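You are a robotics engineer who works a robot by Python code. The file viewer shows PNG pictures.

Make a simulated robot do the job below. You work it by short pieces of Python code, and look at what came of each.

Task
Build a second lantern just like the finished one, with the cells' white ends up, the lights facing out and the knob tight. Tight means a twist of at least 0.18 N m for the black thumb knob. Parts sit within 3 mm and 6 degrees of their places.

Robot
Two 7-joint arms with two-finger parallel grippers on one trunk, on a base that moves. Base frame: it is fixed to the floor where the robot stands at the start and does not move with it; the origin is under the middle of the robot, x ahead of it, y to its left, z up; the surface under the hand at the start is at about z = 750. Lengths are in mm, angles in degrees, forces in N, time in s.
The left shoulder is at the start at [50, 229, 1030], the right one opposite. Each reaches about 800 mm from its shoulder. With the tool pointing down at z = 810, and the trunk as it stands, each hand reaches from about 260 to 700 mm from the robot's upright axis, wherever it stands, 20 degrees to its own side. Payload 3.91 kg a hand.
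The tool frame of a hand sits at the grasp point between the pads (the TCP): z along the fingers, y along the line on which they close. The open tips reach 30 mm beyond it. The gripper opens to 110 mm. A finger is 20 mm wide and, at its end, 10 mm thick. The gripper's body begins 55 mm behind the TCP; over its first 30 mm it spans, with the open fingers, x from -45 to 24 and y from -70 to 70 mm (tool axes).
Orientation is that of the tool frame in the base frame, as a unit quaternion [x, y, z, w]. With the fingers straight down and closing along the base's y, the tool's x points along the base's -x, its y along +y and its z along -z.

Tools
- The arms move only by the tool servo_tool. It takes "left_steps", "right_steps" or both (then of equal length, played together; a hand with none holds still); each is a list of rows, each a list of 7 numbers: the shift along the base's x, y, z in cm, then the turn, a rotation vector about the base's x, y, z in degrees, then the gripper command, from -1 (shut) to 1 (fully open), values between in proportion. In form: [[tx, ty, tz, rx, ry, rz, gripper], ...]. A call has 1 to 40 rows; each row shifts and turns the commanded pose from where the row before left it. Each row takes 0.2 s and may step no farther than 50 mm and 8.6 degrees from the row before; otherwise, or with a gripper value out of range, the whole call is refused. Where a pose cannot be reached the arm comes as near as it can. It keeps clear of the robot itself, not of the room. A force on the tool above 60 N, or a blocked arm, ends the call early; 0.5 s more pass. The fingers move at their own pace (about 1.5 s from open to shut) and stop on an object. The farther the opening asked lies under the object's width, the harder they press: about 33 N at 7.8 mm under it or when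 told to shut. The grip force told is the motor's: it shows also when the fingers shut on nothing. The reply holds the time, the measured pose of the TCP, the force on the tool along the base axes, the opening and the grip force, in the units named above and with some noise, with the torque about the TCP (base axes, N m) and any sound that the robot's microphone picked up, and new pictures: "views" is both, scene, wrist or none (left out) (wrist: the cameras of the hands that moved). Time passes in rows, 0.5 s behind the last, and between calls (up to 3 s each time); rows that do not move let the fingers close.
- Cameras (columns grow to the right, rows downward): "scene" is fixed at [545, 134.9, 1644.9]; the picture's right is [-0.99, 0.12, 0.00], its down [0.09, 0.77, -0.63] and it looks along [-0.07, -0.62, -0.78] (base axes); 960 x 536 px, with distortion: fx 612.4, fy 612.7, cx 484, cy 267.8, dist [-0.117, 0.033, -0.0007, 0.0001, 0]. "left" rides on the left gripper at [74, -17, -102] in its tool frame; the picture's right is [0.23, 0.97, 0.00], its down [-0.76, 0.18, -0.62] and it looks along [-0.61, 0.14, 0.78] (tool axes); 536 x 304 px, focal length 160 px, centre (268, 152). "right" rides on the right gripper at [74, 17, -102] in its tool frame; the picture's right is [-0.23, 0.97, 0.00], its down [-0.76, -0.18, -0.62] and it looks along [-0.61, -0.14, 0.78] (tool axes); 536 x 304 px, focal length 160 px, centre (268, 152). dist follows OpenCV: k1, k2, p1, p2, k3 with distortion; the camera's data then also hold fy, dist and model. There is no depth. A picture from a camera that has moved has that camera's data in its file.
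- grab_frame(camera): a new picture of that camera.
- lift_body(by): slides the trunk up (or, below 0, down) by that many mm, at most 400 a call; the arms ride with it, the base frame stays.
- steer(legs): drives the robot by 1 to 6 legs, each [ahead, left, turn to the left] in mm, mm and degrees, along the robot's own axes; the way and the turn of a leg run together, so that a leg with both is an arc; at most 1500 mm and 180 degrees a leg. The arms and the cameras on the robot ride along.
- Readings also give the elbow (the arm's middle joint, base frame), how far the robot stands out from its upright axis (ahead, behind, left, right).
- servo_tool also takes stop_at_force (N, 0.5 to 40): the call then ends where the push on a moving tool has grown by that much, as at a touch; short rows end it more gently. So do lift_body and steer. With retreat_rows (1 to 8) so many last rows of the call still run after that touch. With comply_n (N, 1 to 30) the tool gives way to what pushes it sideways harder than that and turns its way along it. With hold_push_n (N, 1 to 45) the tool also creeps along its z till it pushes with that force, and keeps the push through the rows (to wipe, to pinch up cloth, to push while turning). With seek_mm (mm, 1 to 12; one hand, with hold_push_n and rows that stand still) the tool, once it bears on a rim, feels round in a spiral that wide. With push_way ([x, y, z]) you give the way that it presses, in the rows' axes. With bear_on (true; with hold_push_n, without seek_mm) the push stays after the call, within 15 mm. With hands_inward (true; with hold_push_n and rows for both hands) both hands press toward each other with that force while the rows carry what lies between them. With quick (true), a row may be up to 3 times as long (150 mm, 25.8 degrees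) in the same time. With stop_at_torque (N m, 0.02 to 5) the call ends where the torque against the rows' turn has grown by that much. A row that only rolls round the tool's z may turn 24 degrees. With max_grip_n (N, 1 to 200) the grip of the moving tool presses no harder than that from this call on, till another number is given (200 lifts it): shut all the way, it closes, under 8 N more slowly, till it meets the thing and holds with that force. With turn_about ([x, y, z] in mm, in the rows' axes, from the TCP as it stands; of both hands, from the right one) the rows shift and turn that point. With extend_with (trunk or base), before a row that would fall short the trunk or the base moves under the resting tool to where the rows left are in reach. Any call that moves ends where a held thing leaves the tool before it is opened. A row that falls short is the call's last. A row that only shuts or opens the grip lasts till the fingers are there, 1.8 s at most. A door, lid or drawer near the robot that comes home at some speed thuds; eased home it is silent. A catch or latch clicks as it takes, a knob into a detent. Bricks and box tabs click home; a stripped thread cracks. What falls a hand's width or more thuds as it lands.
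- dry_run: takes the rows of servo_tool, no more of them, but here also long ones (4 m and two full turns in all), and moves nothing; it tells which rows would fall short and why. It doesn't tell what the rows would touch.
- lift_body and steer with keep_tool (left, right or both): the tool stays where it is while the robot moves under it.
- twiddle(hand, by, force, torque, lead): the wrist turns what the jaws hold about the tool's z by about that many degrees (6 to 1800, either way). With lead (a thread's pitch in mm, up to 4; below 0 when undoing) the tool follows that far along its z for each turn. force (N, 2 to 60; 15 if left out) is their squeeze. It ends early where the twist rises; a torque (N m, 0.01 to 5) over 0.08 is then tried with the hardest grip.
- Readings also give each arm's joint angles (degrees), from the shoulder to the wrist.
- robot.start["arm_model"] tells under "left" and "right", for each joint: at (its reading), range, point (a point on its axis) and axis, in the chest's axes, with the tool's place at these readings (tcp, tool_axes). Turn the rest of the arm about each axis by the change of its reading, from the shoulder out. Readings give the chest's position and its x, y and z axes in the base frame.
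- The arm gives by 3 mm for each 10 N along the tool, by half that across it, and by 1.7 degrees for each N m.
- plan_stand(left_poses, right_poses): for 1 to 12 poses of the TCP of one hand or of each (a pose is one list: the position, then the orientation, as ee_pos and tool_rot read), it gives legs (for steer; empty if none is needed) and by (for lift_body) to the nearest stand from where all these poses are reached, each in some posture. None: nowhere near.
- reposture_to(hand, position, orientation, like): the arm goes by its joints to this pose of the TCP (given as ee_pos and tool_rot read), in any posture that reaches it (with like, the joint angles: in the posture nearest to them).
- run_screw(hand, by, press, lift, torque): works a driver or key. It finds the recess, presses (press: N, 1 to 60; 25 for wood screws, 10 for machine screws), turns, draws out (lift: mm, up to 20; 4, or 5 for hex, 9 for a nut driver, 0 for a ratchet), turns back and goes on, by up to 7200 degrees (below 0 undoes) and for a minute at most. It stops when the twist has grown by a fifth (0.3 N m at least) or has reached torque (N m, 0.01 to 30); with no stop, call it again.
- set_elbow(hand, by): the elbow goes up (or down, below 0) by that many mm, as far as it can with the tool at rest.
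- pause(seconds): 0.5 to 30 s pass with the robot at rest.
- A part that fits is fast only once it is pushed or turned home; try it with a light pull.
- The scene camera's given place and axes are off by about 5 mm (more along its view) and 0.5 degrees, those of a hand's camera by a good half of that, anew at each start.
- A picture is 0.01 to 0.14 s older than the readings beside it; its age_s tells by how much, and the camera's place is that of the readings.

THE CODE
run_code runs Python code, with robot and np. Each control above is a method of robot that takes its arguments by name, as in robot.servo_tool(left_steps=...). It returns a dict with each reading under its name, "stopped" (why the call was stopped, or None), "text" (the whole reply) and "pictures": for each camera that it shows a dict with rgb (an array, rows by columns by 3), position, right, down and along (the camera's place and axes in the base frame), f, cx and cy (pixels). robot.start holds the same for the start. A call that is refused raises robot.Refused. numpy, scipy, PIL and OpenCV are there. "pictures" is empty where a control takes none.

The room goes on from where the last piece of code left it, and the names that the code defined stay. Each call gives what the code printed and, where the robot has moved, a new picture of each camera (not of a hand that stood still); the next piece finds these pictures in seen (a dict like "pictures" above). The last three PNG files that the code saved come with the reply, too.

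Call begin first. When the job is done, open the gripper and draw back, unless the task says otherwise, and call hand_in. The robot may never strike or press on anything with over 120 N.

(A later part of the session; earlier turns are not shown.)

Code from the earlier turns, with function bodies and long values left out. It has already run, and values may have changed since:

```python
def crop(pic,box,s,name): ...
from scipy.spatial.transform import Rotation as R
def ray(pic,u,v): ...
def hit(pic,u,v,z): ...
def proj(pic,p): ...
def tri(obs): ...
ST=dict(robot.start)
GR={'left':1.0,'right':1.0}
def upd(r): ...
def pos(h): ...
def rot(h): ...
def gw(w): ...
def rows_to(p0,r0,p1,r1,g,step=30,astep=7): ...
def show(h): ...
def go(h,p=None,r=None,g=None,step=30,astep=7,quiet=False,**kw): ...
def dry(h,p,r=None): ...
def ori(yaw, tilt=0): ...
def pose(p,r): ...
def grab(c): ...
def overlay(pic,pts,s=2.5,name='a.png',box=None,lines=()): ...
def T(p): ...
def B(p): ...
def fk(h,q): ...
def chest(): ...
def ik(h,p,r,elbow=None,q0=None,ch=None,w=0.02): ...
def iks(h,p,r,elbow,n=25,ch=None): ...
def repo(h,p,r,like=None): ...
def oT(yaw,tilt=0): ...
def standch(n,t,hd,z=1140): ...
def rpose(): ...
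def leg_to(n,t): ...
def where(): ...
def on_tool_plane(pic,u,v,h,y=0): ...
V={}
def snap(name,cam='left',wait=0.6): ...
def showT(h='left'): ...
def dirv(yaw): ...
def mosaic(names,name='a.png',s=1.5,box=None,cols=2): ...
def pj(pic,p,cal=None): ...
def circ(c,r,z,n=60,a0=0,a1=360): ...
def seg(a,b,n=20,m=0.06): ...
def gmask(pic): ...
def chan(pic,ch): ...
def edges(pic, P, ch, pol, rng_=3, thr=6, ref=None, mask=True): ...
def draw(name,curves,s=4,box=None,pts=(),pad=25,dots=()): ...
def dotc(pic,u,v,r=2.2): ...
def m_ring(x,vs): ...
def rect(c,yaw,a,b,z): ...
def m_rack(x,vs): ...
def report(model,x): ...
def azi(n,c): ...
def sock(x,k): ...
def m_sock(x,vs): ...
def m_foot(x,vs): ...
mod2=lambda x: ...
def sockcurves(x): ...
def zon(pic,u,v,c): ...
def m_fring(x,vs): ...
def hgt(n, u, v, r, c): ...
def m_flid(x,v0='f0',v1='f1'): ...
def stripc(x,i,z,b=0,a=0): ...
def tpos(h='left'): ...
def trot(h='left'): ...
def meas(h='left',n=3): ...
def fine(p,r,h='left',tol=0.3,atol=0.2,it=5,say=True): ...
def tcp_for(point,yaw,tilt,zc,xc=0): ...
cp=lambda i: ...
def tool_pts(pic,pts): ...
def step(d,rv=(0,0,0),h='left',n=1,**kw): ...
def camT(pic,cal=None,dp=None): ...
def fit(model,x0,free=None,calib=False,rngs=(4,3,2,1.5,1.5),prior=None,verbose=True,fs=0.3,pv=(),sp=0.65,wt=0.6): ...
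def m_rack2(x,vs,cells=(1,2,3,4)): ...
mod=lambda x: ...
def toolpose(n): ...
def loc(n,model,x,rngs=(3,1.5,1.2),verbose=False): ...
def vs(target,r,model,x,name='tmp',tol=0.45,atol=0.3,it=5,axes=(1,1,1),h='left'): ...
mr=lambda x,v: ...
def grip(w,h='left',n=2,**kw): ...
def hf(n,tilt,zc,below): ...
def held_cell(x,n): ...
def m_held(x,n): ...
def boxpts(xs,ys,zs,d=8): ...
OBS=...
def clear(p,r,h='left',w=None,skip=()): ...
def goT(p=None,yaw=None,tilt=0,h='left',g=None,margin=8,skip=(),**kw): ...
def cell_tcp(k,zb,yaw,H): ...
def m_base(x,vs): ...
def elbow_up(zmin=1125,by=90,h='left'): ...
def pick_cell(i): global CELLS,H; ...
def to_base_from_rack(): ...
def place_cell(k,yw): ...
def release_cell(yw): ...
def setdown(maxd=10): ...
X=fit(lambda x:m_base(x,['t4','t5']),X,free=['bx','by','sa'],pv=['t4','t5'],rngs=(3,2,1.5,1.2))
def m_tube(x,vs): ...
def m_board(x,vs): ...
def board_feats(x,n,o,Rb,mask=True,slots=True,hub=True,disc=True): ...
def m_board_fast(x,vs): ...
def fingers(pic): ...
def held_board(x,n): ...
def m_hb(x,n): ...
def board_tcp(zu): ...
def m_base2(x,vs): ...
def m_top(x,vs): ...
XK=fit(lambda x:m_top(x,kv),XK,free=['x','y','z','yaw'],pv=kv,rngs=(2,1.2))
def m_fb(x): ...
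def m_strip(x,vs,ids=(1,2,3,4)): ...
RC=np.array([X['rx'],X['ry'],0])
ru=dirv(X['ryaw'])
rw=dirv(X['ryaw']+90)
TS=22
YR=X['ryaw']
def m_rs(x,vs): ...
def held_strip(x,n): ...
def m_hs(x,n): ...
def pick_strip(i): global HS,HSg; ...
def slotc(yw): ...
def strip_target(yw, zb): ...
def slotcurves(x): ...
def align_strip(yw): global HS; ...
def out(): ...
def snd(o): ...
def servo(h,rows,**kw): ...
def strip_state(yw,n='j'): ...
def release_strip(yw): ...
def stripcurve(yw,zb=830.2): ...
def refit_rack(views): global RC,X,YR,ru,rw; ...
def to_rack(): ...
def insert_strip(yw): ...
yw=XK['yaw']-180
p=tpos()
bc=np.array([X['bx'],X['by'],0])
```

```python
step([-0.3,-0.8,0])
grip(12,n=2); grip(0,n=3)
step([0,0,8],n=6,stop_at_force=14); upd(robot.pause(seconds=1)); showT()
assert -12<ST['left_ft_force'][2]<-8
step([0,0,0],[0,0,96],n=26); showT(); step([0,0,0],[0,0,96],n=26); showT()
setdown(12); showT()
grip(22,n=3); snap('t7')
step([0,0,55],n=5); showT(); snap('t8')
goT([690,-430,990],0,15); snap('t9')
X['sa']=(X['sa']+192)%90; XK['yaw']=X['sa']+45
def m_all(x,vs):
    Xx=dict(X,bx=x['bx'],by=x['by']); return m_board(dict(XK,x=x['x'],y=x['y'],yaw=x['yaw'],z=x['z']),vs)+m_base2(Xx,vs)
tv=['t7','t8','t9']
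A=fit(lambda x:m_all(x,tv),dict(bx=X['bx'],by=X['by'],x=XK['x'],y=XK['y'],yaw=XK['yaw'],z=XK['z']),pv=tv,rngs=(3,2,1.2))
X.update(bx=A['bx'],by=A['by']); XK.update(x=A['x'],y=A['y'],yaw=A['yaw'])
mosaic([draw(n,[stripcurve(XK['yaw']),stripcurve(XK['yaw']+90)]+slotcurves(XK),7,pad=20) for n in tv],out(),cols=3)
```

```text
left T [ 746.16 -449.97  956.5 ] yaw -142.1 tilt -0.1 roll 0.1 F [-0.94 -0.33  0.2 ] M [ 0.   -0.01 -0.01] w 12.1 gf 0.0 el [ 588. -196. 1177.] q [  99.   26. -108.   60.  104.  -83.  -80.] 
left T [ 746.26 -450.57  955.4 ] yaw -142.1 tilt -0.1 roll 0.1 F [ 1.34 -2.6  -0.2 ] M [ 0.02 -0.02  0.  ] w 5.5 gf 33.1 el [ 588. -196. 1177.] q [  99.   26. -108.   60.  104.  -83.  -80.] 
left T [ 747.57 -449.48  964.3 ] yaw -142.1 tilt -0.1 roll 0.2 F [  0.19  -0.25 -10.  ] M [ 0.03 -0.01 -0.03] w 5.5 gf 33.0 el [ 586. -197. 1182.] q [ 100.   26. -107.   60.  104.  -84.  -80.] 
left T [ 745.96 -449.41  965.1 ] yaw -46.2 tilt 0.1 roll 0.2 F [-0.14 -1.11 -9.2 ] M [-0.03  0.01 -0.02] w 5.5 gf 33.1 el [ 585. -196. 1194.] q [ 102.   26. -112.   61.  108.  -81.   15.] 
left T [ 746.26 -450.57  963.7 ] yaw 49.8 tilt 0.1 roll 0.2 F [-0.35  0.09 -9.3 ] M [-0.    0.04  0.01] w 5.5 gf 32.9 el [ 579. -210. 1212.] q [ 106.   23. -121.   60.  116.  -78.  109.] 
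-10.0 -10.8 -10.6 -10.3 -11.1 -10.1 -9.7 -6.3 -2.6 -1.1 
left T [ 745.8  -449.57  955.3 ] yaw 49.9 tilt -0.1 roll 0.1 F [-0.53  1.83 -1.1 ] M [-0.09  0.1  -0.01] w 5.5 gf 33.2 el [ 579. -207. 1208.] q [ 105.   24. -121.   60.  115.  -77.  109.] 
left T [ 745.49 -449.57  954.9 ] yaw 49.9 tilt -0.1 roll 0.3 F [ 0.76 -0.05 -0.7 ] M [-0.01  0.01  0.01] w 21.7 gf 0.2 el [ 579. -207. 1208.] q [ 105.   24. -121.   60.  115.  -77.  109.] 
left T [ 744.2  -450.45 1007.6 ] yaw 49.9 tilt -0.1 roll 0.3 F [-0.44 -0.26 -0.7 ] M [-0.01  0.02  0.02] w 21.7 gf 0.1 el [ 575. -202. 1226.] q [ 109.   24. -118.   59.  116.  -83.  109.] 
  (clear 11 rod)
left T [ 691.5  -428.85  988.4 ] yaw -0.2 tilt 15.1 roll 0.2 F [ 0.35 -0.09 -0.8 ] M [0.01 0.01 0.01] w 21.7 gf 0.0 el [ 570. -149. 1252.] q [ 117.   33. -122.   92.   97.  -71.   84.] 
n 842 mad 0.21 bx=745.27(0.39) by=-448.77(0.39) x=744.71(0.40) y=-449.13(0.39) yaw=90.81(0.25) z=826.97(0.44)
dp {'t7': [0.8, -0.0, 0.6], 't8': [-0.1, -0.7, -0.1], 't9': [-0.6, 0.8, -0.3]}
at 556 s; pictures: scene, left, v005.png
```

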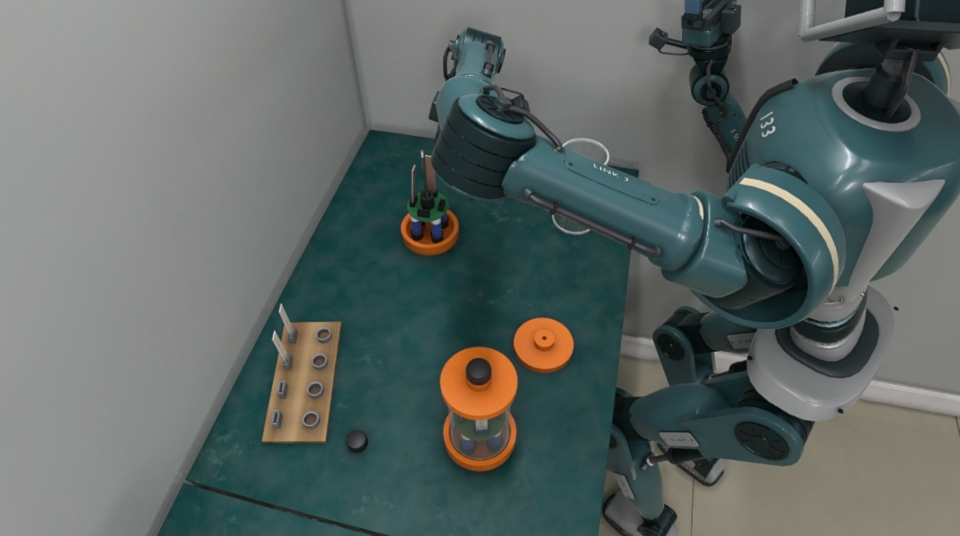

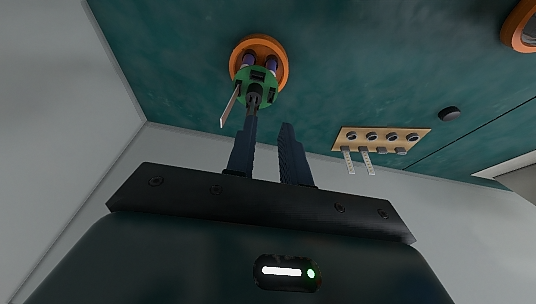

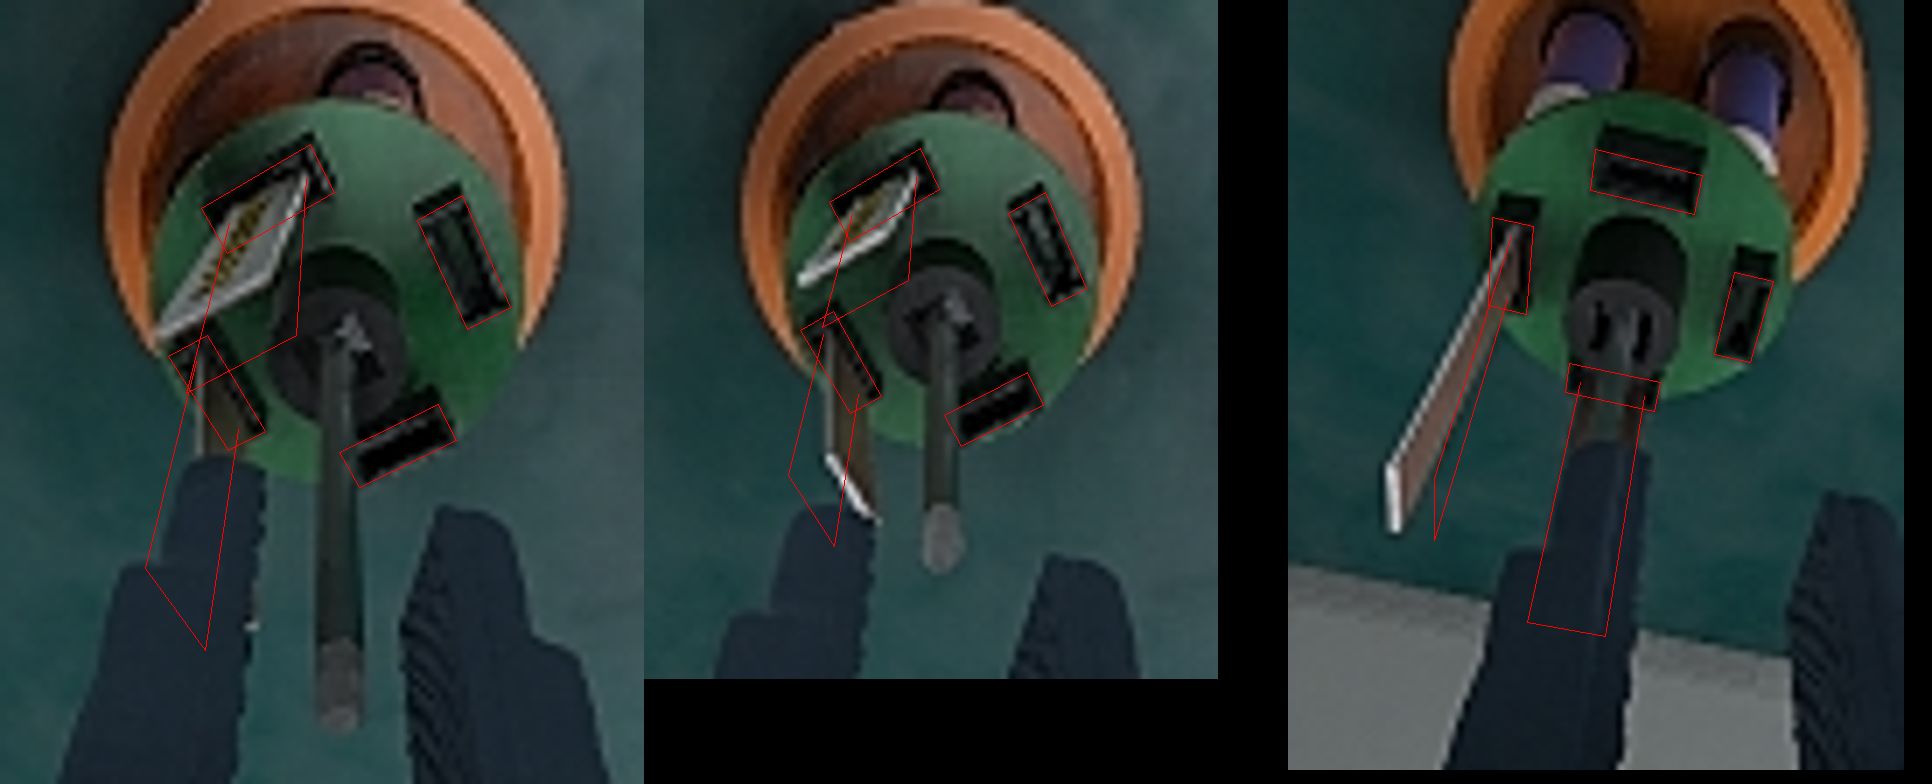

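```python
def strip_pose(x,yw,k=''):
    # foot centre and rotation (x = inward); lean>0: top inward
    Rs=R.from_euler('z',yw+x['z'+k],degrees=True)*R.from_rotvec(np.radians([x['s'+k],x['l'+k],0]))
    return slotc(yw)+x['a'+k]*dirv(yw)+x['b'+k]*dirv(yw+90)+[0,0,x['h'+k]],Rs
def strip_outline(o,Rs,z0=12): return o+Rs.apply([[0,8,z0],[0,8,90],[0,-8,90],[0,-8,z0]])
goT([640,-440,930],0,30,g=gw(90)); snap('w0')
goT([700,-350,940],-70,20); snap('w1')
for n in ('w0','w1'): loc(n,lambda x:m_top(x,[n]),XK)
y1=XK['yaw']; y2=XK['yaw']+90
Z=dict(z=0,s=0,l=0,a=0,b=0,h=830.2)
cs=[strip_outline(*strip_pose(dict(Z,l=-5,a=0.5),y1)),strip_outline(*strip_pose(dict(Z,l=5,a=-0.5),y2))]
mosaic([draw(n,cs+slotcurves(XK),7,pad=12) for n in ('t8','t9','w0','w1')],out(),cols=4)
# finished lantern: LED heights
def yellow(n,box):
    im=V[n]['rgb'].astype(float); y=np.clip((im[...,0]+im[...,1])/2-im[...,2],0,None); m=np.zeros_like(y); m[box[1]:box[3],box[0]:box[2]]=1
    ok=(y>18)&(im[...,0]-im[...,1]<32)&(m>0)
    from scipy.ndimage import label,center_of_mass
    L,k=label(ok); return sorted([center_of_mass(y,L,i+1)[::-1] for i in range(k) if (L==i+1).sum()>=3],key=lambda p:p[1])
for n,box in (('f1',(235,104,250,150)),('f2',(236,138,248,175))):
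    print(n,[round(hgt(n,u,v,28.3,(558,-64.3)),1) for u,v in yellow(n,box)])
pts=yellow('j',(262,88,280,150)); ywj=79.87-180
def on_plane(n,u,v,c,nrm):
    o,d=ray(camT(V[n]),u,v); return o+d*((c-o)@nrm)/(d@nrm)
print('mine',[round(on_plane('j',u,v,np.array([745.95,-452.33,0])-28.3*dirv(ywj),dirv(ywj))[2],1) for u,v in pts])
```

```text
left T [ 642.79 -438.91  929.6 ] yaw -0.0 tilt 29.9 roll -0.1 F [-0.63 -0.33 -0.7 ] M [ 0.   -0.01  0.03] w 89.9 gf 0.0 el [ 575. -175. 1239.] q [ 113.   28. -127.  109.   71.  -70.  114.] 
left T [ 698.29 -352.94  941.3 ] yaw -70.0 tilt 20.5 roll -0.1 F [ 0.44 -0.06 -0.3 ] M [-0.    0.03  0.02] w 89.9 gf 0.1 el [ 556.  -26. 1193.] q [ 110.   58. -121.  102.   98.  -54.   -0.] 
f1 [np.float64(851.6), np.float64(855.2), np.float64(861.8), np.float64(871.7), np.float64(881.6), np.float64(891.7), np.float64(901.7), np.float64(911.6)]
f2 [np.float64(853.0), np.float64(863.1), np.float64(873.0), np.float64(883.0), np.float64(893.0)]
mine [np.float64(853.9), np.float64(864.0), np.float64(874.0), np.float64(884.0), np.float64(894.0), np.float64(904.0), np.float64(913.9)]
at 561 s; pictures: scene, left
```

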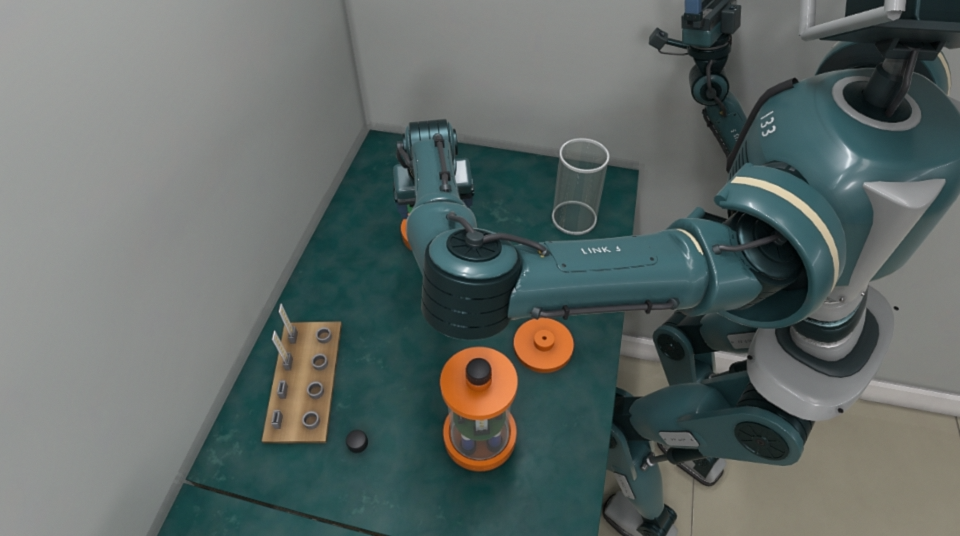

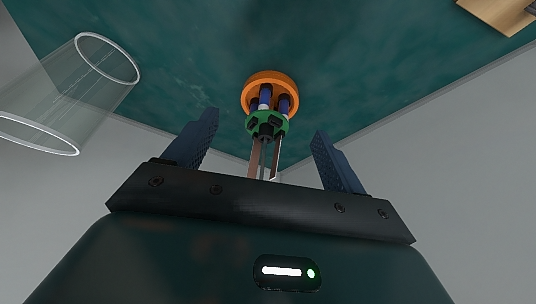

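View /workdir/runs/start0/v006.png

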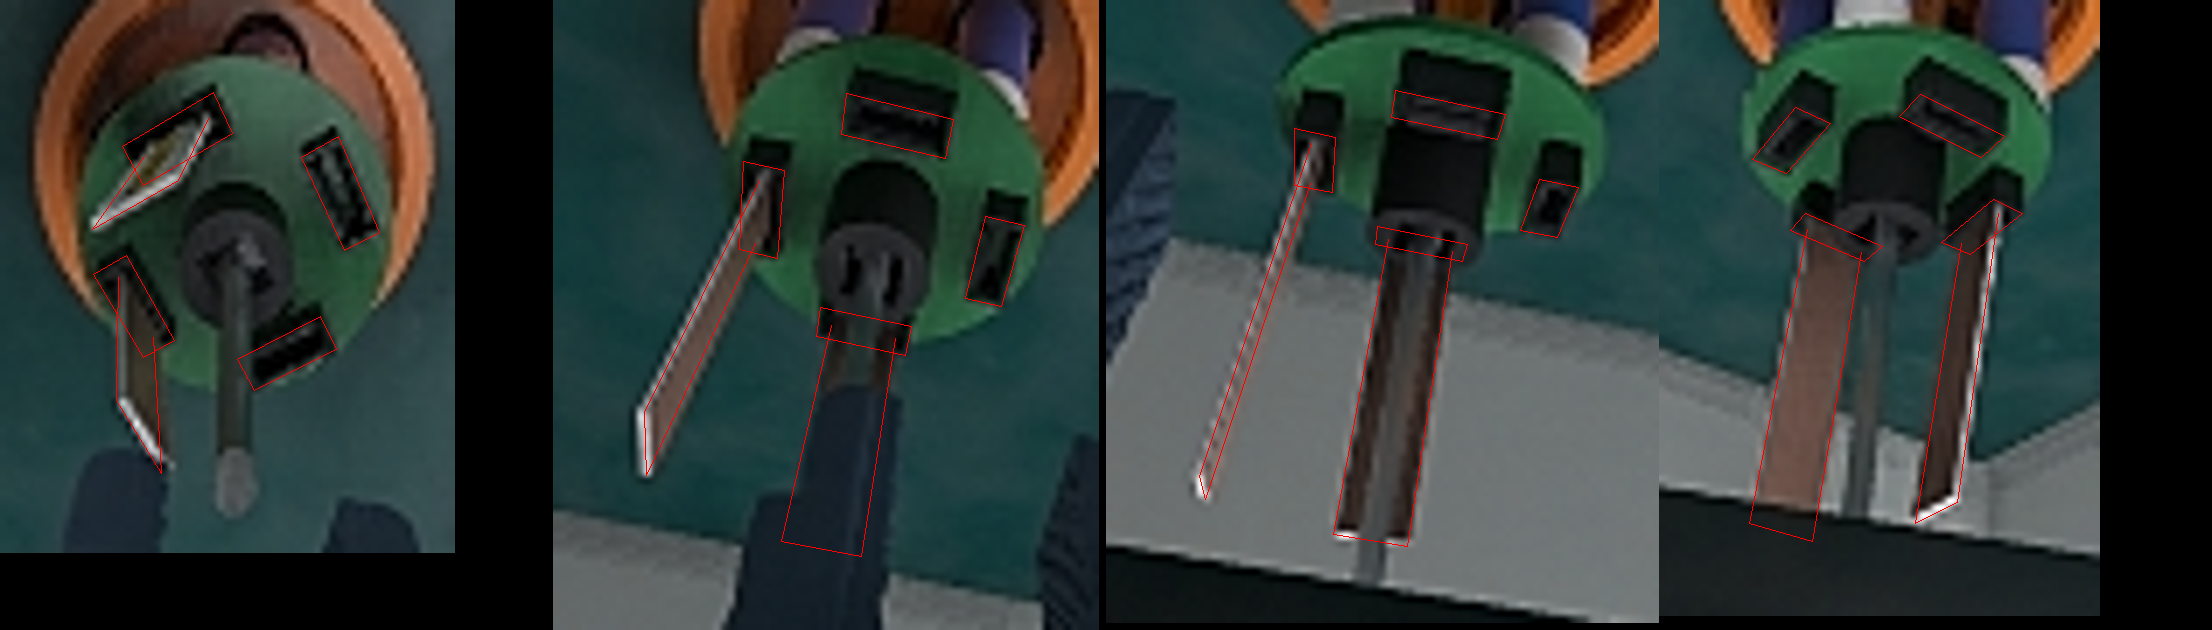

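```python
OBS['rod']=(X['bx'],X['by'],3,961); OBS['base']=(X['bx'],X['by'],55,774)
to_rack(); pick_strip(2)
goT([760,-250,975],-5,TS); elbow_up()
yw=XK['yaw']-90
goT([680,-380,975],yw,TS); elbow_up()
z=insert_strip(yw)
if z<832:
    for i in range(5):
        step([0,0,-1.3],stop_at_force=20); upd(robot.pause(seconds=0.5)); print(tpos(),T(ST['left_ft_force']))
        if ST['left_ft_force'][2]>14: break
    z=strip_state(yw)
```

```text
left T [ 768.89 -257.12  959.8 ] yaw -19.9 tilt 21.7 roll -0.4 F [-0.75 -0.58 -0.8 ] M [0. 0. 0.] w 31.4 gf 0.0 el [ 535.   10. 1189.] q [ 114.   66. -122.   99.   83.  -62.   44.] 
left T [ 821.92 -168.62  930.  ] yaw 13.6 tilt 22.3 roll 0.1 F [-0.69 -0.14  0.  ] M [ 0.03  0.   -0.04] w 31.4 gf 0.1 el [ 539.   11. 1175.] q [ 109.   66. -122.   86.   78.  -66.   67.] 
left T [ 819.41 -100.63  922.1 ] yaw 14.3 tilt 21.8 roll 0.0 F [-0.37 -0.45 -0.4 ] M [ 0.01 -0.01  0.03] w 31.4 gf 0.0 el [ 509.   48. 1162.] q [ 109.   75. -121.   86.   77.  -65.   59.] 
n 229 mad 0.14 rx=862.74(0.48) ry=-94.27(0.48) ryaw=14.43(0.08)
dp {'u0': [-0.9, 0.5, 0.2], 'u1': [0.9, -0.5, -0.9]}
left T [ 886.24 -115.69  918.1 ] yaw 14.0 tilt 22.0 roll -0.0 F [ 0.42 -0.59 -0.6 ] M [ 0.01 -0.02 -0.01] w 31.4 gf 0.0 el [ 550.   -8. 1162.] q [ 101.   62. -118.   64.   86.  -61.   49.] 
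left T [ 888.83 -113.4   887.9 ] yaw 14.5 tilt 22.1 roll 0.0 F [ 0.34  0.23 -0.1 ] M [ 0.    0.02 -0.01] w 31.4 gf 0.1 el [ 556.  -17. 1150.] q [  96.   60. -117.   61.   86.  -57.   49.] 
  vs [0.29 0.76 0.32] [-0.1   0.13 -0.04] dp [0.79 0.52 0.4 ]
left T [ 888.31 -112.21  843.9 ] yaw 14.5 tilt 22.1 roll 0.0 F [-0.19  0.25 -0.8 ] M [ 0.05 -0.    0.01] w 31.4 gf 0.1 el [ 559.  -26. 1136.] q [  91.   58. -119.   58.   88.  -51.   50.] 
  vs [2.08 0.44 1.99] [-0.01  0.06 -0.03] dp [ 0.87 -1.46  0.61]
  vs [-0.79 -0.07 -0.02] [-0.06  0.09 -0.02] dp [-0.27 -1.12 -0.26]
left T [ 890.93 -111.82  845.9 ] yaw 14.5 tilt 22.1 roll 0.0 F [ 0.02  0.54 -0.2 ] M [0.02 0.01 0.02] w 15.1 gf 33.1 el [ 563.  -31. 1133.] q [  91.   58. -119.   57.   88.  -51.   49.] 
in hand [-0.8   0.16 -0.07] [-0.03  0.1  -0.02]
left T [ 890.46 -112.3   869.7 ] yaw 14.5 tilt 22.1 roll 0.0 F [-0.09 -0.35  0.7 ] M [ 0.02 -0.03  0.  ] w 15.1 gf 32.9 el [ 555.  -23. 1145.] q [  94.   60. -118.   59.   87.  -54.   49.] 
left T [ 826.37 -129.87  975.  ] yaw 14.6 tilt 22.1 roll -0.0 F [ 0.98 -0.08 -0.7 ] M [-0.02 -0.01  0.01] w 15.1 gf 33.4 el [ 520.   36. 1176.] q [ 113.   72. -117.   86.   78.  -73.   60.] 
n 47 mad 0.28 dx=-0.66(0.45) dy=1.17(0.59) dz=0.02(0.47) rx=-0.89(0.62) ry=-0.21(0.42) rz=-0.43(1.72)
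left T [ 757.7  -251.18  972.6 ] yaw -5.0 tilt 21.9 roll 0.2 F [-0.57 -0.2   0.1 ] M [ 0.01  0.03 -0.03] w 15.1 gf 32.7 el [ 535.   11. 1189.] q [ 114.   65. -118.  102.   78.  -71.   63.] 
left T [ 677.66 -381.14  977.5 ] yaw 0.6 tilt 22.3 roll 0.2 F [-0.16  0.16 -0.3 ] M [-0.03 -0.02 -0.02] w 15.1 gf 32.7 el [ 572.  -89. 1216.] q [ 112.   45. -115.  108.   79.  -77.   93.] 
left T [ 674.28 -448.34  960.  ] yaw 1.2 tilt 21.6 roll -0.3 F [ 0.42 -0.59  0.4 ] M [-0.01 -0.   -0.03] w 15.1 gf 33.1 el [ 582. -162. 1210.] q [ 107.   32. -114.   97.   81.  -76.   97.] 
n 65 mad 0.21 dx=-0.68(0.42) dy=0.07(0.31) dz=0.29(0.35) rx=0.13(0.38) ry=0.47(0.32) rz=0.19(1.64)
  (clear 12 rod)
left T [ 711.64 -451.57  944.8 ] yaw 0.7 tilt 22.1 roll 0.1 F [1.01 0.14 0.4 ] M [ 0.01  0.01 -0.02] w 15.1 gf 32.8 el [ 585. -168. 1200.] q [ 105.   31. -115.   89.   80.  -73.   90.] 
  (clear 11 rod)
left T [ 712.55 -449.03  935.4 ] yaw 0.5 tilt 22.1 roll 0.0 F [-0.29  0.53 -0.6 ] M [-0.02 -0.02 -0.01] w 15.1 gf 32.9 el [ 591. -166. 1194.] q [ 104.   32. -115.   89.   79.  -72.   91.] 
  vs [ 0.3 -0.5 -0. ] [-0.12 -0.37  0.21] dp [-1.63 -0.77  0.07]
  vs [-0.89  0.31  0.  ] [-0.06 -0.37 -0.29] dp [-0.19  0.63 -0.48]
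  vs [ 1.12 -0.07  0.  ] [0.   0.12 0.03] dp [ 0.02 -1.43  0.77]
  vs [0.15 0.55 0.  ] [0.09 0.14 0.03] dp [-0.08  0.43  0.23]
  vs [-0.67 -0.54  0.  ] [0.   0.13 0.14] dp [-1.02  0.82 -0.6 ]
  vs [ 0.27 -0.46  0.  ] [0.08 0.14 0.03] dp [-1.03 -0.77 -0.61]
  vs [0.03 0.78 0.  ] [-0.04  0.13  0.1 ] dp [-1.04 -0.72  0.48]
  vs [ 0.02 -0.51  0.  ] [0.11 0.07 0.08] dp [-1.   -0.37  0.39]
foot radial 0.10 lateral 0.34 z 844.0
left T [ 712.68 -448.77  918.6 ] yaw 0.7 tilt 22.7 roll -0.1 F [-0.89  0.43  3.6 ] M [ 0.07 -0.03  0.03] w 15.1 gf 33.5 el [ 588. -167. 1185.] q [ 102.   31. -115.   89.   77.  -70.   92.] 
foot radial 0.08 lateral 0.09 z 830.0
left T [ 712.71 -448.86  918.6 ] yaw 0.6 tilt 22.7 roll -0.2 F [-0.48  0.47  3.7 ] M [ 0.04 -0.05  0.01] w 15.1 gf 32.6 el [ 590. -168. 1189.] q [ 102.   31. -115.   89.   77.  -70.   92.] 
[ 712.68 -449.09  918.5 ] [-0.77  1.    6.  ]
[ 712.75 -449.28  918.3 ] [-0.54  0.02  8.2 ]
[ 712.68 -449.09  918.2 ] [0.41 0.04 9.8 ]
[ 712.89 -450.6   918.7 ] [-0.79  1.95 11.4 ]
[ 712.8  -450.63  918.7 ] [-1.29  1.88 14.8 ]
foot radial 0.65 lateral -0.34 z 829.4
left T [ 712.83 -450.73  918.7 ] yaw 0.8 tilt 23.0 roll -0.1 F [-1.85  2.85 14.9 ] M [ 0.22 -0.04  0.03] w 15.1 gf 33.2 el [ 589. -171. 1186.] q [ 101.   31. -115.   89.   76.  -70.   92.]
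at 605 s; pictures: scene, left, s2.png, v007.png, v008.png
```

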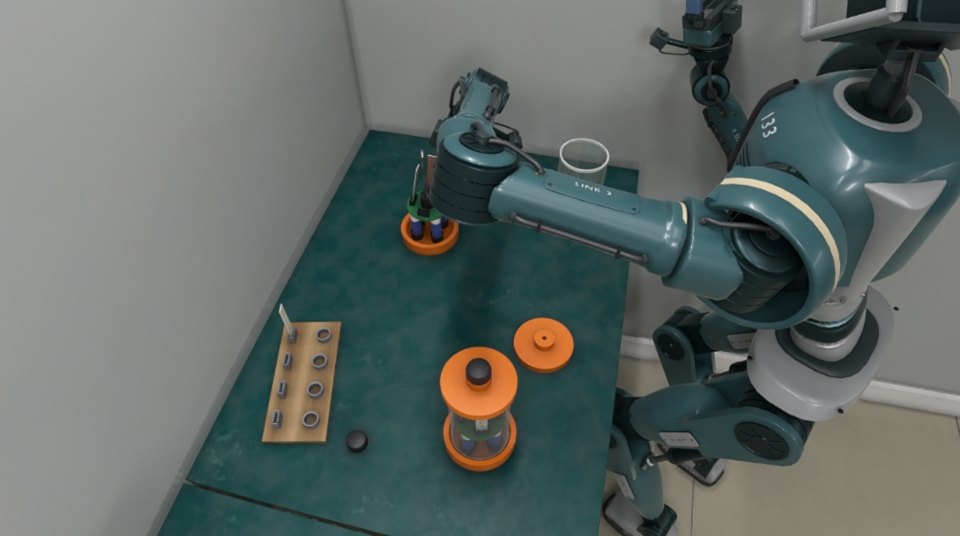

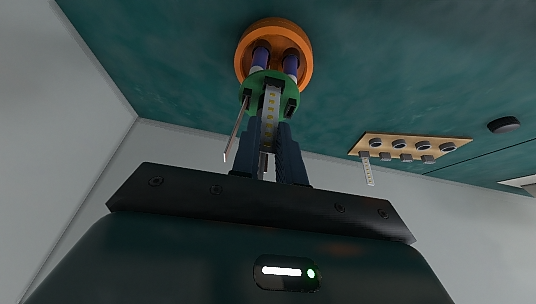

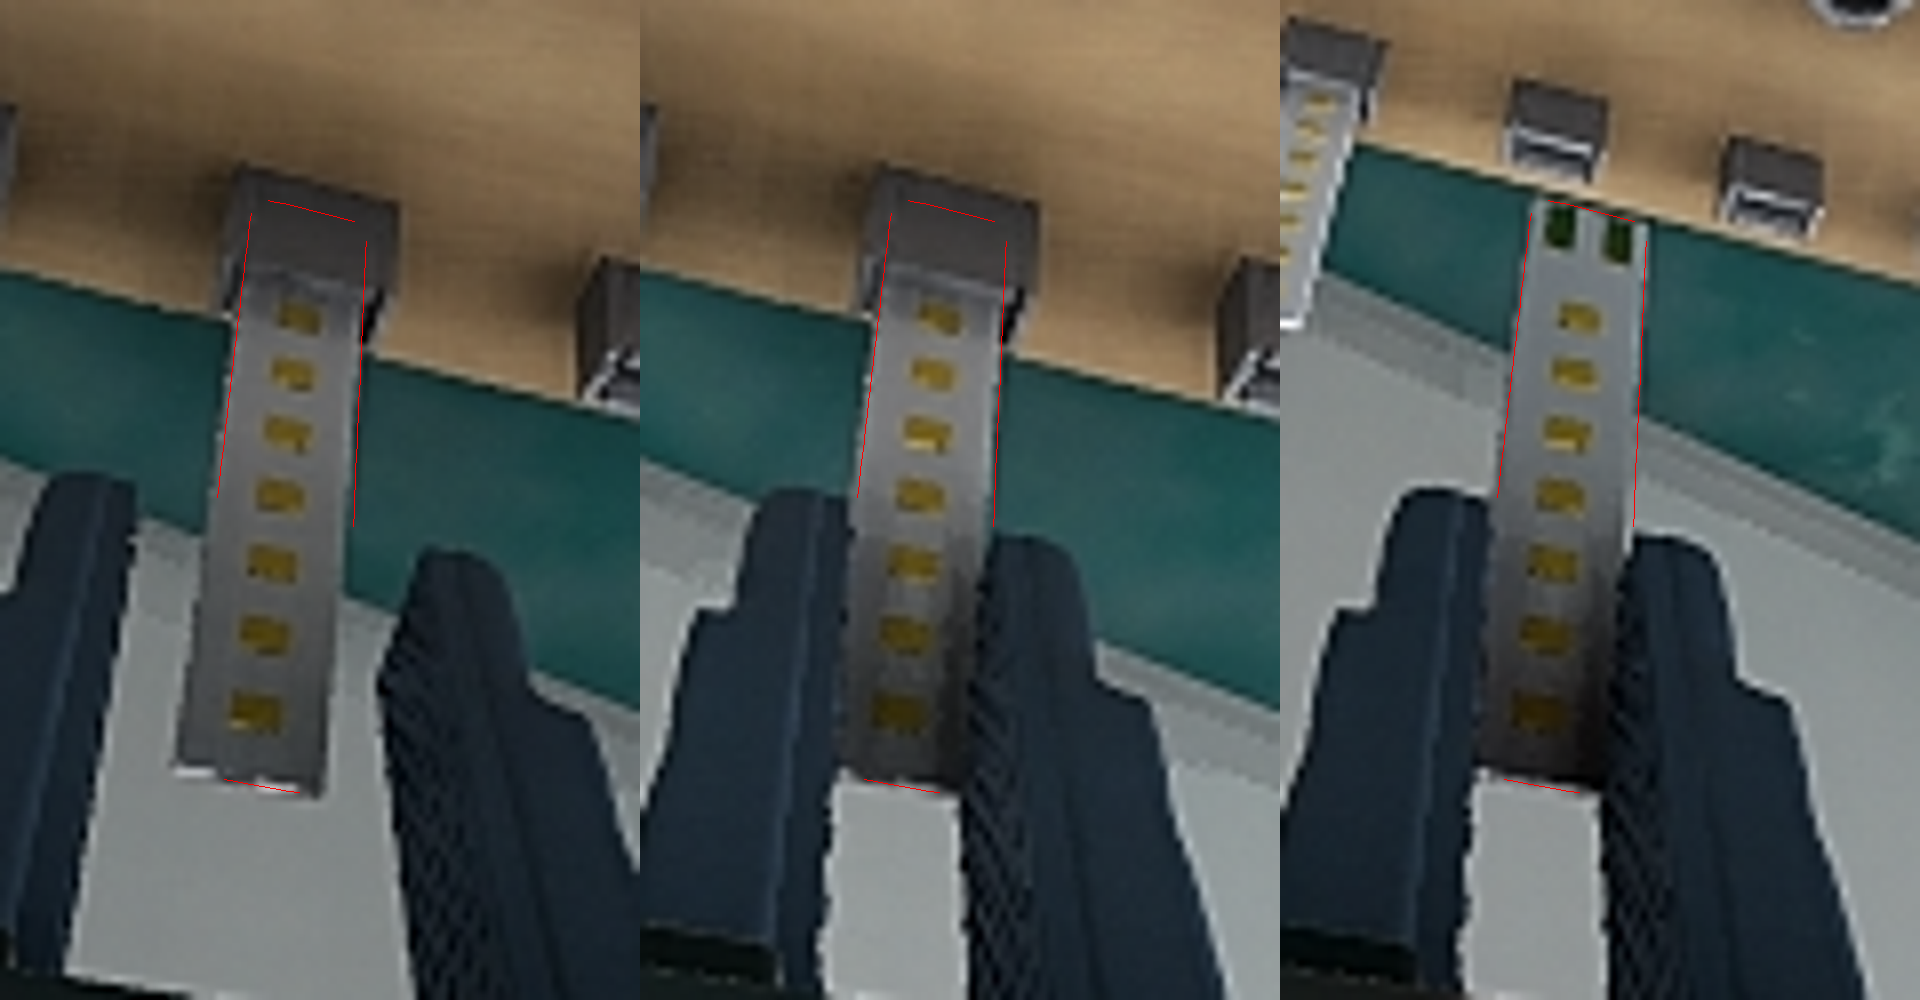

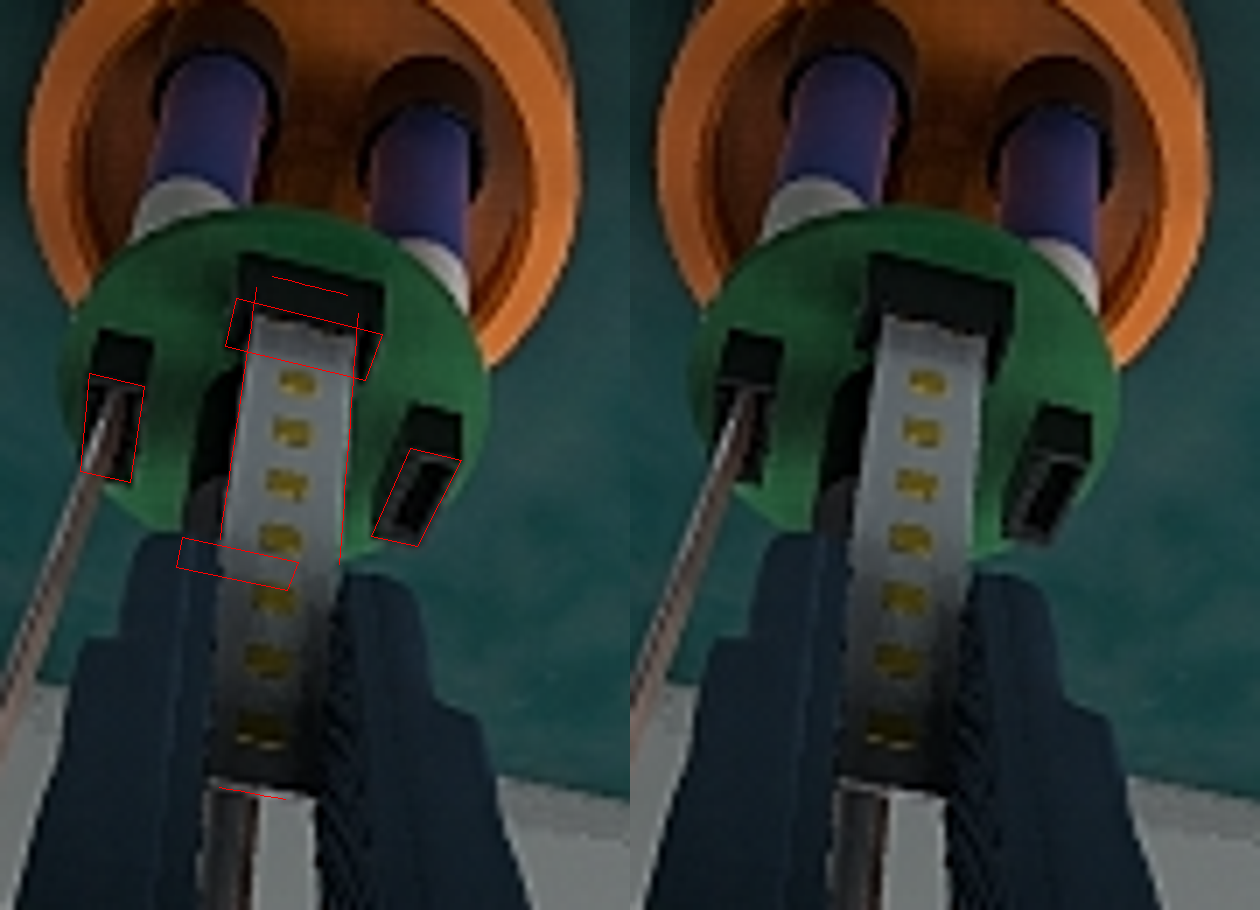

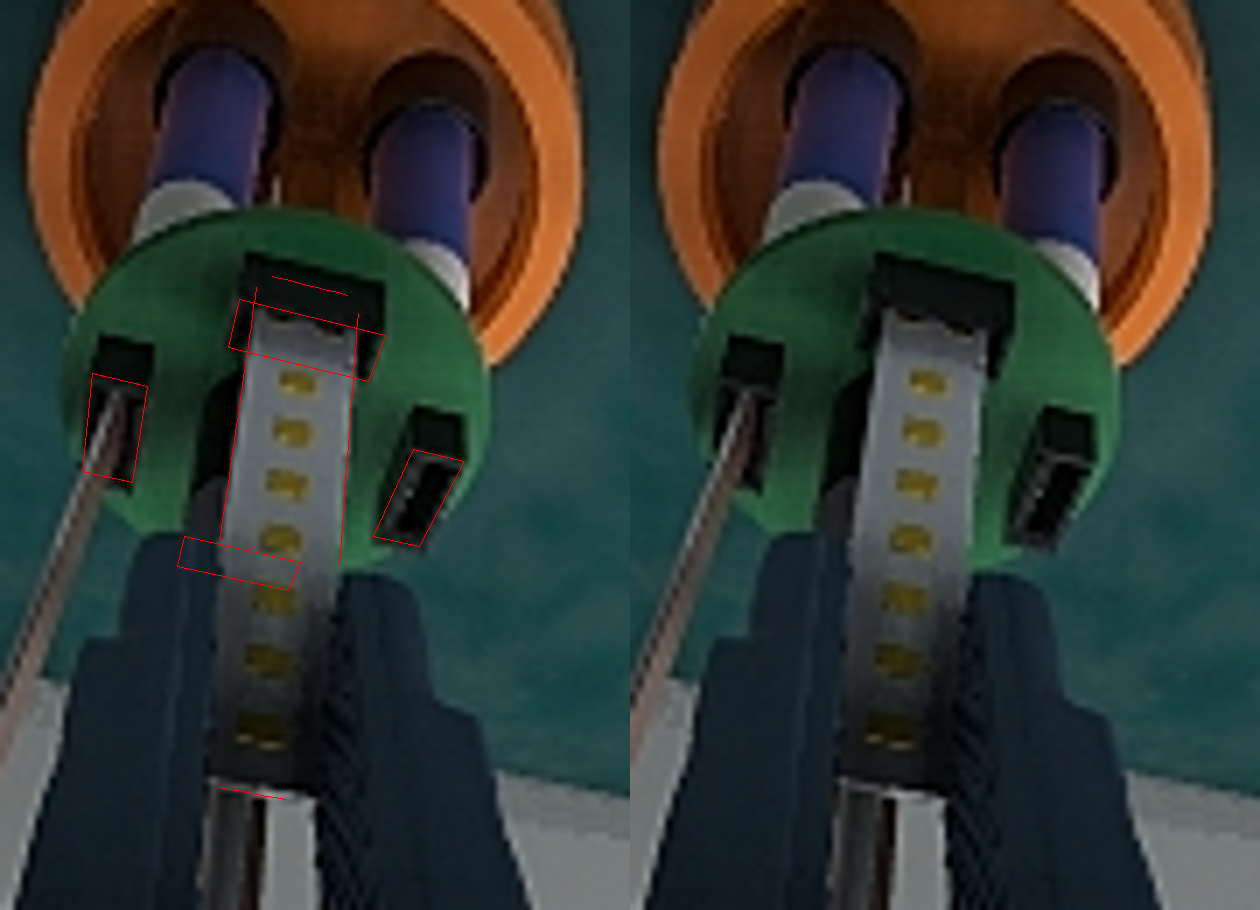

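```python
def unload(lim=1.6):
    for i in range(12):
        upd(robot.pause(seconds=0.5)); fz=ST['left_ft_force'][2]; print(round(fz,1),end=' ')
        if fz<lim: break
        step([0,0,min(2.5,max(0.8,fz*0.3))])
    print()
def open_slow(w0,w1,n=6):
    rows=[[0,0,0,0,0,0,gw(w)] for w in np.linspace(w0,w1,n)]; GR['left']=gw(w1); servo('left',rows+[rows[-1]]); showT()
def release_strip(yw):
    unload(); strip_state(yw); grip(26,n=3)
    step(-12*dirv(yw)+[0,0,14],n=3); step(-25*dirv(yw)+[0,0,30],n=3); showT()
release_strip(yw)
goT([690,-370,960],-60,22)
to_rack(); pick_strip(1)
goT([770,-250,975],-30,TS); elbow_up()
yw=XK['yaw']-180
goT([750,-350,975],yw,TS); elbow_up(); snap('w2')
XK=fit(lambda x:m_top(x,['w2']),XK,free=['x','y','yaw'],pv=['w2'],rngs=(2,1.2))
yw=XK['yaw']-180
z=insert_strip(yw)
```

```text
14.9 10.4 5.6 3.2 -0.1 
foot radial -0.16 lateral 0.17 z 830.0
left T [ 712.4  -449.19  918.2 ] yaw 0.6 tilt 22.7 roll -0.1 F [ 1.93  0.25 -0.6 ] M [ 0.04 -0.11  0.  ] w 15.1 gf 33.1 el [ 590. -166. 1188.] q [ 102.   31. -115.   89.   76.  -71.   92.] 
left T [ 712.3  -449.22  918.2 ] yaw 0.6 tilt 22.7 roll -0.1 F [-0.03  0.09 -0.9 ] M [ 0.01 -0.03 -0.01] w 26.4 gf 0.0 el [ 586. -169. 1190.] q [ 102.   31. -116.   89.   77.  -70.   92.] 
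left T [ 675.64 -448.92  961.1 ] yaw 0.6 tilt 22.9 roll 0.0 F [-0.29  0.22 -0.1 ] M [ 0.01  0.03 -0.01] w 26.4 gf 0.0 el [ 581. -163. 1213.] q [ 107.   32. -114.   97.   80.  -76.   97.] 
left T [ 689.91 -371.35  961.3 ] yaw -60.0 tilt 21.8 roll -0.1 F [0.09 0.35 0.1 ] M [ 0.01 -0.02  0.01] w 26.4 gf 0.1 el [ 558.  -30. 1186.] q [ 108.   57. -113.  105.   91.  -59.   17.] 
left T [ 773.03 -258.64  960.5 ] yaw -20.2 tilt 22.0 roll -0.2 F [ 0.48 -0.47  0.  ] M [-0.03 -0.02  0.01] w 32.1 gf 0.0 el [ 537.   11. 1182.] q [ 111.   66. -118.   98.   82.  -64.   44.] 
left T [ 818.97 -167.75  929.3 ] yaw 14.3 tilt 22.0 roll -0.1 F [0.02 0.85 0.  ] M [-0.    0.01 -0.02] w 32.1 gf 0.0 el [ 535.   16. 1170.] q [ 109.   67. -121.   87.   77.  -67.   68.] 
left T [ 819.54 -101.01  921.7 ] yaw 14.0 tilt 22.1 roll -0.0 F [0.68 0.77 0.6 ] M [-0.02 -0.01 -0.01] w 32.1 gf 0.1 el [ 506.   47. 1155.] q [ 108.   75. -120.   86.   76.  -66.   59.] 
n 237 mad 0.12 rx=861.57(0.48) ry=-93.93(0.48) ryaw=14.36(0.08)
dp {'u0': [-0.4, 0.0, 0.2], 'u1': [0.4, -0.0, -0.2]}
  (clear 24 back)
left T [ 894.68 -165.5   915.7 ] yaw 14.3 tilt 21.8 roll 0.3 F [ 1.02 -0.49 -0.6 ] M [ 0.   -0.01  0.01] w 32.1 gf 0.1 el [ 567.  -49. 1164.] q [ 100.   54. -120.   60.   88.  -61.   53.] 
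  (clear 19 back)
left T [ 903.28 -165.56  888.3 ] yaw 14.4 tilt 21.8 roll -0.5 F [ 1.03 -1.12  0.5 ] M [ 0.02 -0.   -0.02] w 32.1 gf 0.1 el [ 573.  -57. 1149.] q [  96.   52. -118.   56.   90.  -57.   51.] 
  vs [-0.03  3.05  0.14] [0.34 0.07 0.07] dp [-0.37  0.03  0.71]
  vs [-0.16  0.14 -0.1 ] [-0.12 -0.02  0.16] dp [-0.91  1.24  0.37]
left T [ 902.34 -159.85  847.1 ] yaw 14.4 tilt 21.9 roll 0.1 F [-0.76  0.37  0.1 ] M [0. 0. 0.] w 32.1 gf 0.0 el [ 579.  -67. 1132.] q [  90.   51. -118.   52.   89.  -53.   51.] 
  vs [ 1.03 -2.75 -0.99] [-0.02 -0.11  0.13] dp [-0.57 -0.71  1.18]
  vs [-0.97  0.62  0.4 ] [-0.06 -0.08  0.07] dp [-0.67 -0.32  0.91]
  vs [0.08 0.75 0.33] [-0.03 -0.12  0.15] dp [-1.2   0.02  0.18]
  vs [ 0.18 -0.23  0.39] [-0.09 -0.06  0.05] dp [ 0.24 -0.29  1.07]
left T [ 901.98 -163.36  845.  ] yaw 14.4 tilt 21.9 roll 0.1 F [0.6 0.1 0.1] M [-0.04 -0.01  0.01] w 14.9 gf 33.1 el [ 579.  -68. 1129.] q [  89.   51. -117.   52.   89.  -53.   51.] 
in hand [ 0.12 -0.17  0.4 ] [-0.05 -0.03  0.05]
left T [ 903.88 -163.02  869.2 ] yaw 14.4 tilt 21.9 roll 0.1 F [ 0.35 -0.09  0.1 ] M [-0.    0.01  0.  ] w 14.9 gf 32.8 el [ 575.  -60. 1136.] q [  92.   52. -117.   54.   88.  -56.   51.] 
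left T [ 836.11 -180.08  974.4 ] yaw 14.3 tilt 21.9 roll 0.1 F [ 0.56  0.83 -0.6 ] M [ 0.   -0.01 -0.01] w 14.9 gf 33.0 el [ 543.    1. 1189.] q [ 112.   63. -119.   82.   81.  -72.   64.] 
n 42 mad 0.26 dx=0.24(0.43) dy=1.62(0.63) dz=0.44(0.36) rx=-1.05(0.64) ry=-0.33(0.33) rz=-0.42(1.74)
left T [ 769.9  -250.62  974.  ] yaw -29.9 tilt 21.9 roll 0.0 F [ 0.89 -0.11 -0.2 ] M [0.   0.   0.02] w 14.9 gf 32.8 el [ 527.   22. 1180.] q [ 112.   69. -116.   98.   86.  -64.   30.] 
left T [ 749.6  -349.06  974.6 ] yaw -89.2 tilt 22.1 roll -0.1 F [ 0.17 -0.47 -0.1 ] M [-0.02  0.03 -0.01] w 14.9 gf 32.9 el [ 567.  -41. 1180.] q [ 103.   55. -108.   83.  112.  -66.  -37.] 
n 216 mad 0.13 x=745.03(0.23) y=-448.54(0.40) yaw=90.80(0.90)
dp {'w2': [-0.5, 0.1, 0.1]}
left T [ 741.26 -374.87  959.8 ] yaw -88.9 tilt 22.1 roll -0.0 F [-0.34 -0.54 -0.4 ] M [0.03 0.01 0.  ] w 14.9 gf 32.9 el [ 570.  -59. 1174.] q [ 101.   52. -108.   84.  110.  -63.  -33.] 
n 61 mad 0.19 dx=0.16(0.42) dy=0.18(0.33) dz=0.42(0.39) rx=-0.04(0.39) ry=-0.01(0.35) rz=0.01(1.67)
  (clear 12 rod)
left T [ 743.89 -417.18  944.5 ] yaw -89.7 tilt 21.9 roll 0.2 F [ 0.   0.  -0.1] M [ 0.02 -0.   -0.02] w 14.9 gf 33.0 el [ 583.  -96. 1169.] q [  99.   45. -108.   78.  110.  -61.  -32.] 
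  (clear 11 rod)
left T [ 746.58 -413.37  934.6 ] yaw -89.2 tilt 22.1 roll -0.3 F [0.21 0.92 0.1 ] M [-0.03 -0.01  0.  ] w 14.9 gf 32.9 el [ 582.  -95. 1166.] q [  98.   45. -108.   78.  110.  -60.  -33.] 
  vs [ 0.13 -0.74  0.  ] [ 0.06 -0.22 -0.06] dp [-1.25  0.16 -0.79]
  vs [ 0.15 -0.71 -0.  ] [ 0.07 -0.21 -0.05] dp [-1.29  0.23 -0.67]
  vs [ 0.    0.36 -0.  ] [ 0.07 -0.19 -0.04] dp [-0.08  0.39  0.03]
foot radial 0.46 lateral -0.30 z 845.5
left T [ 744.84 -413.24  918.9 ] yaw -89.2 tilt 22.0 roll -0.2 F [0.08 0.98 0.6 ] M [ 0.   -0.01 -0.01] w 14.9 gf 32.3 el [ 583.  -98. 1159.] q [  96.   45. -109.   78.  110.  -58.  -33.] 
foot radial -0.28 lateral -0.39 z 829.8
left T [ 744.78 -413.37  918.8 ] yaw -89.2 tilt 22.0 roll -0.2 F [0.47 0.17 1.7 ] M [-0.01  0.03  0.02] w 14.9 gf 33.5 el [ 583.  -98. 1159.] q [  96.   45. -109.   78.  110.  -58.  -33.]
at 652 s; pictures: scene, left, v009.png, s1.png, v010.png
```

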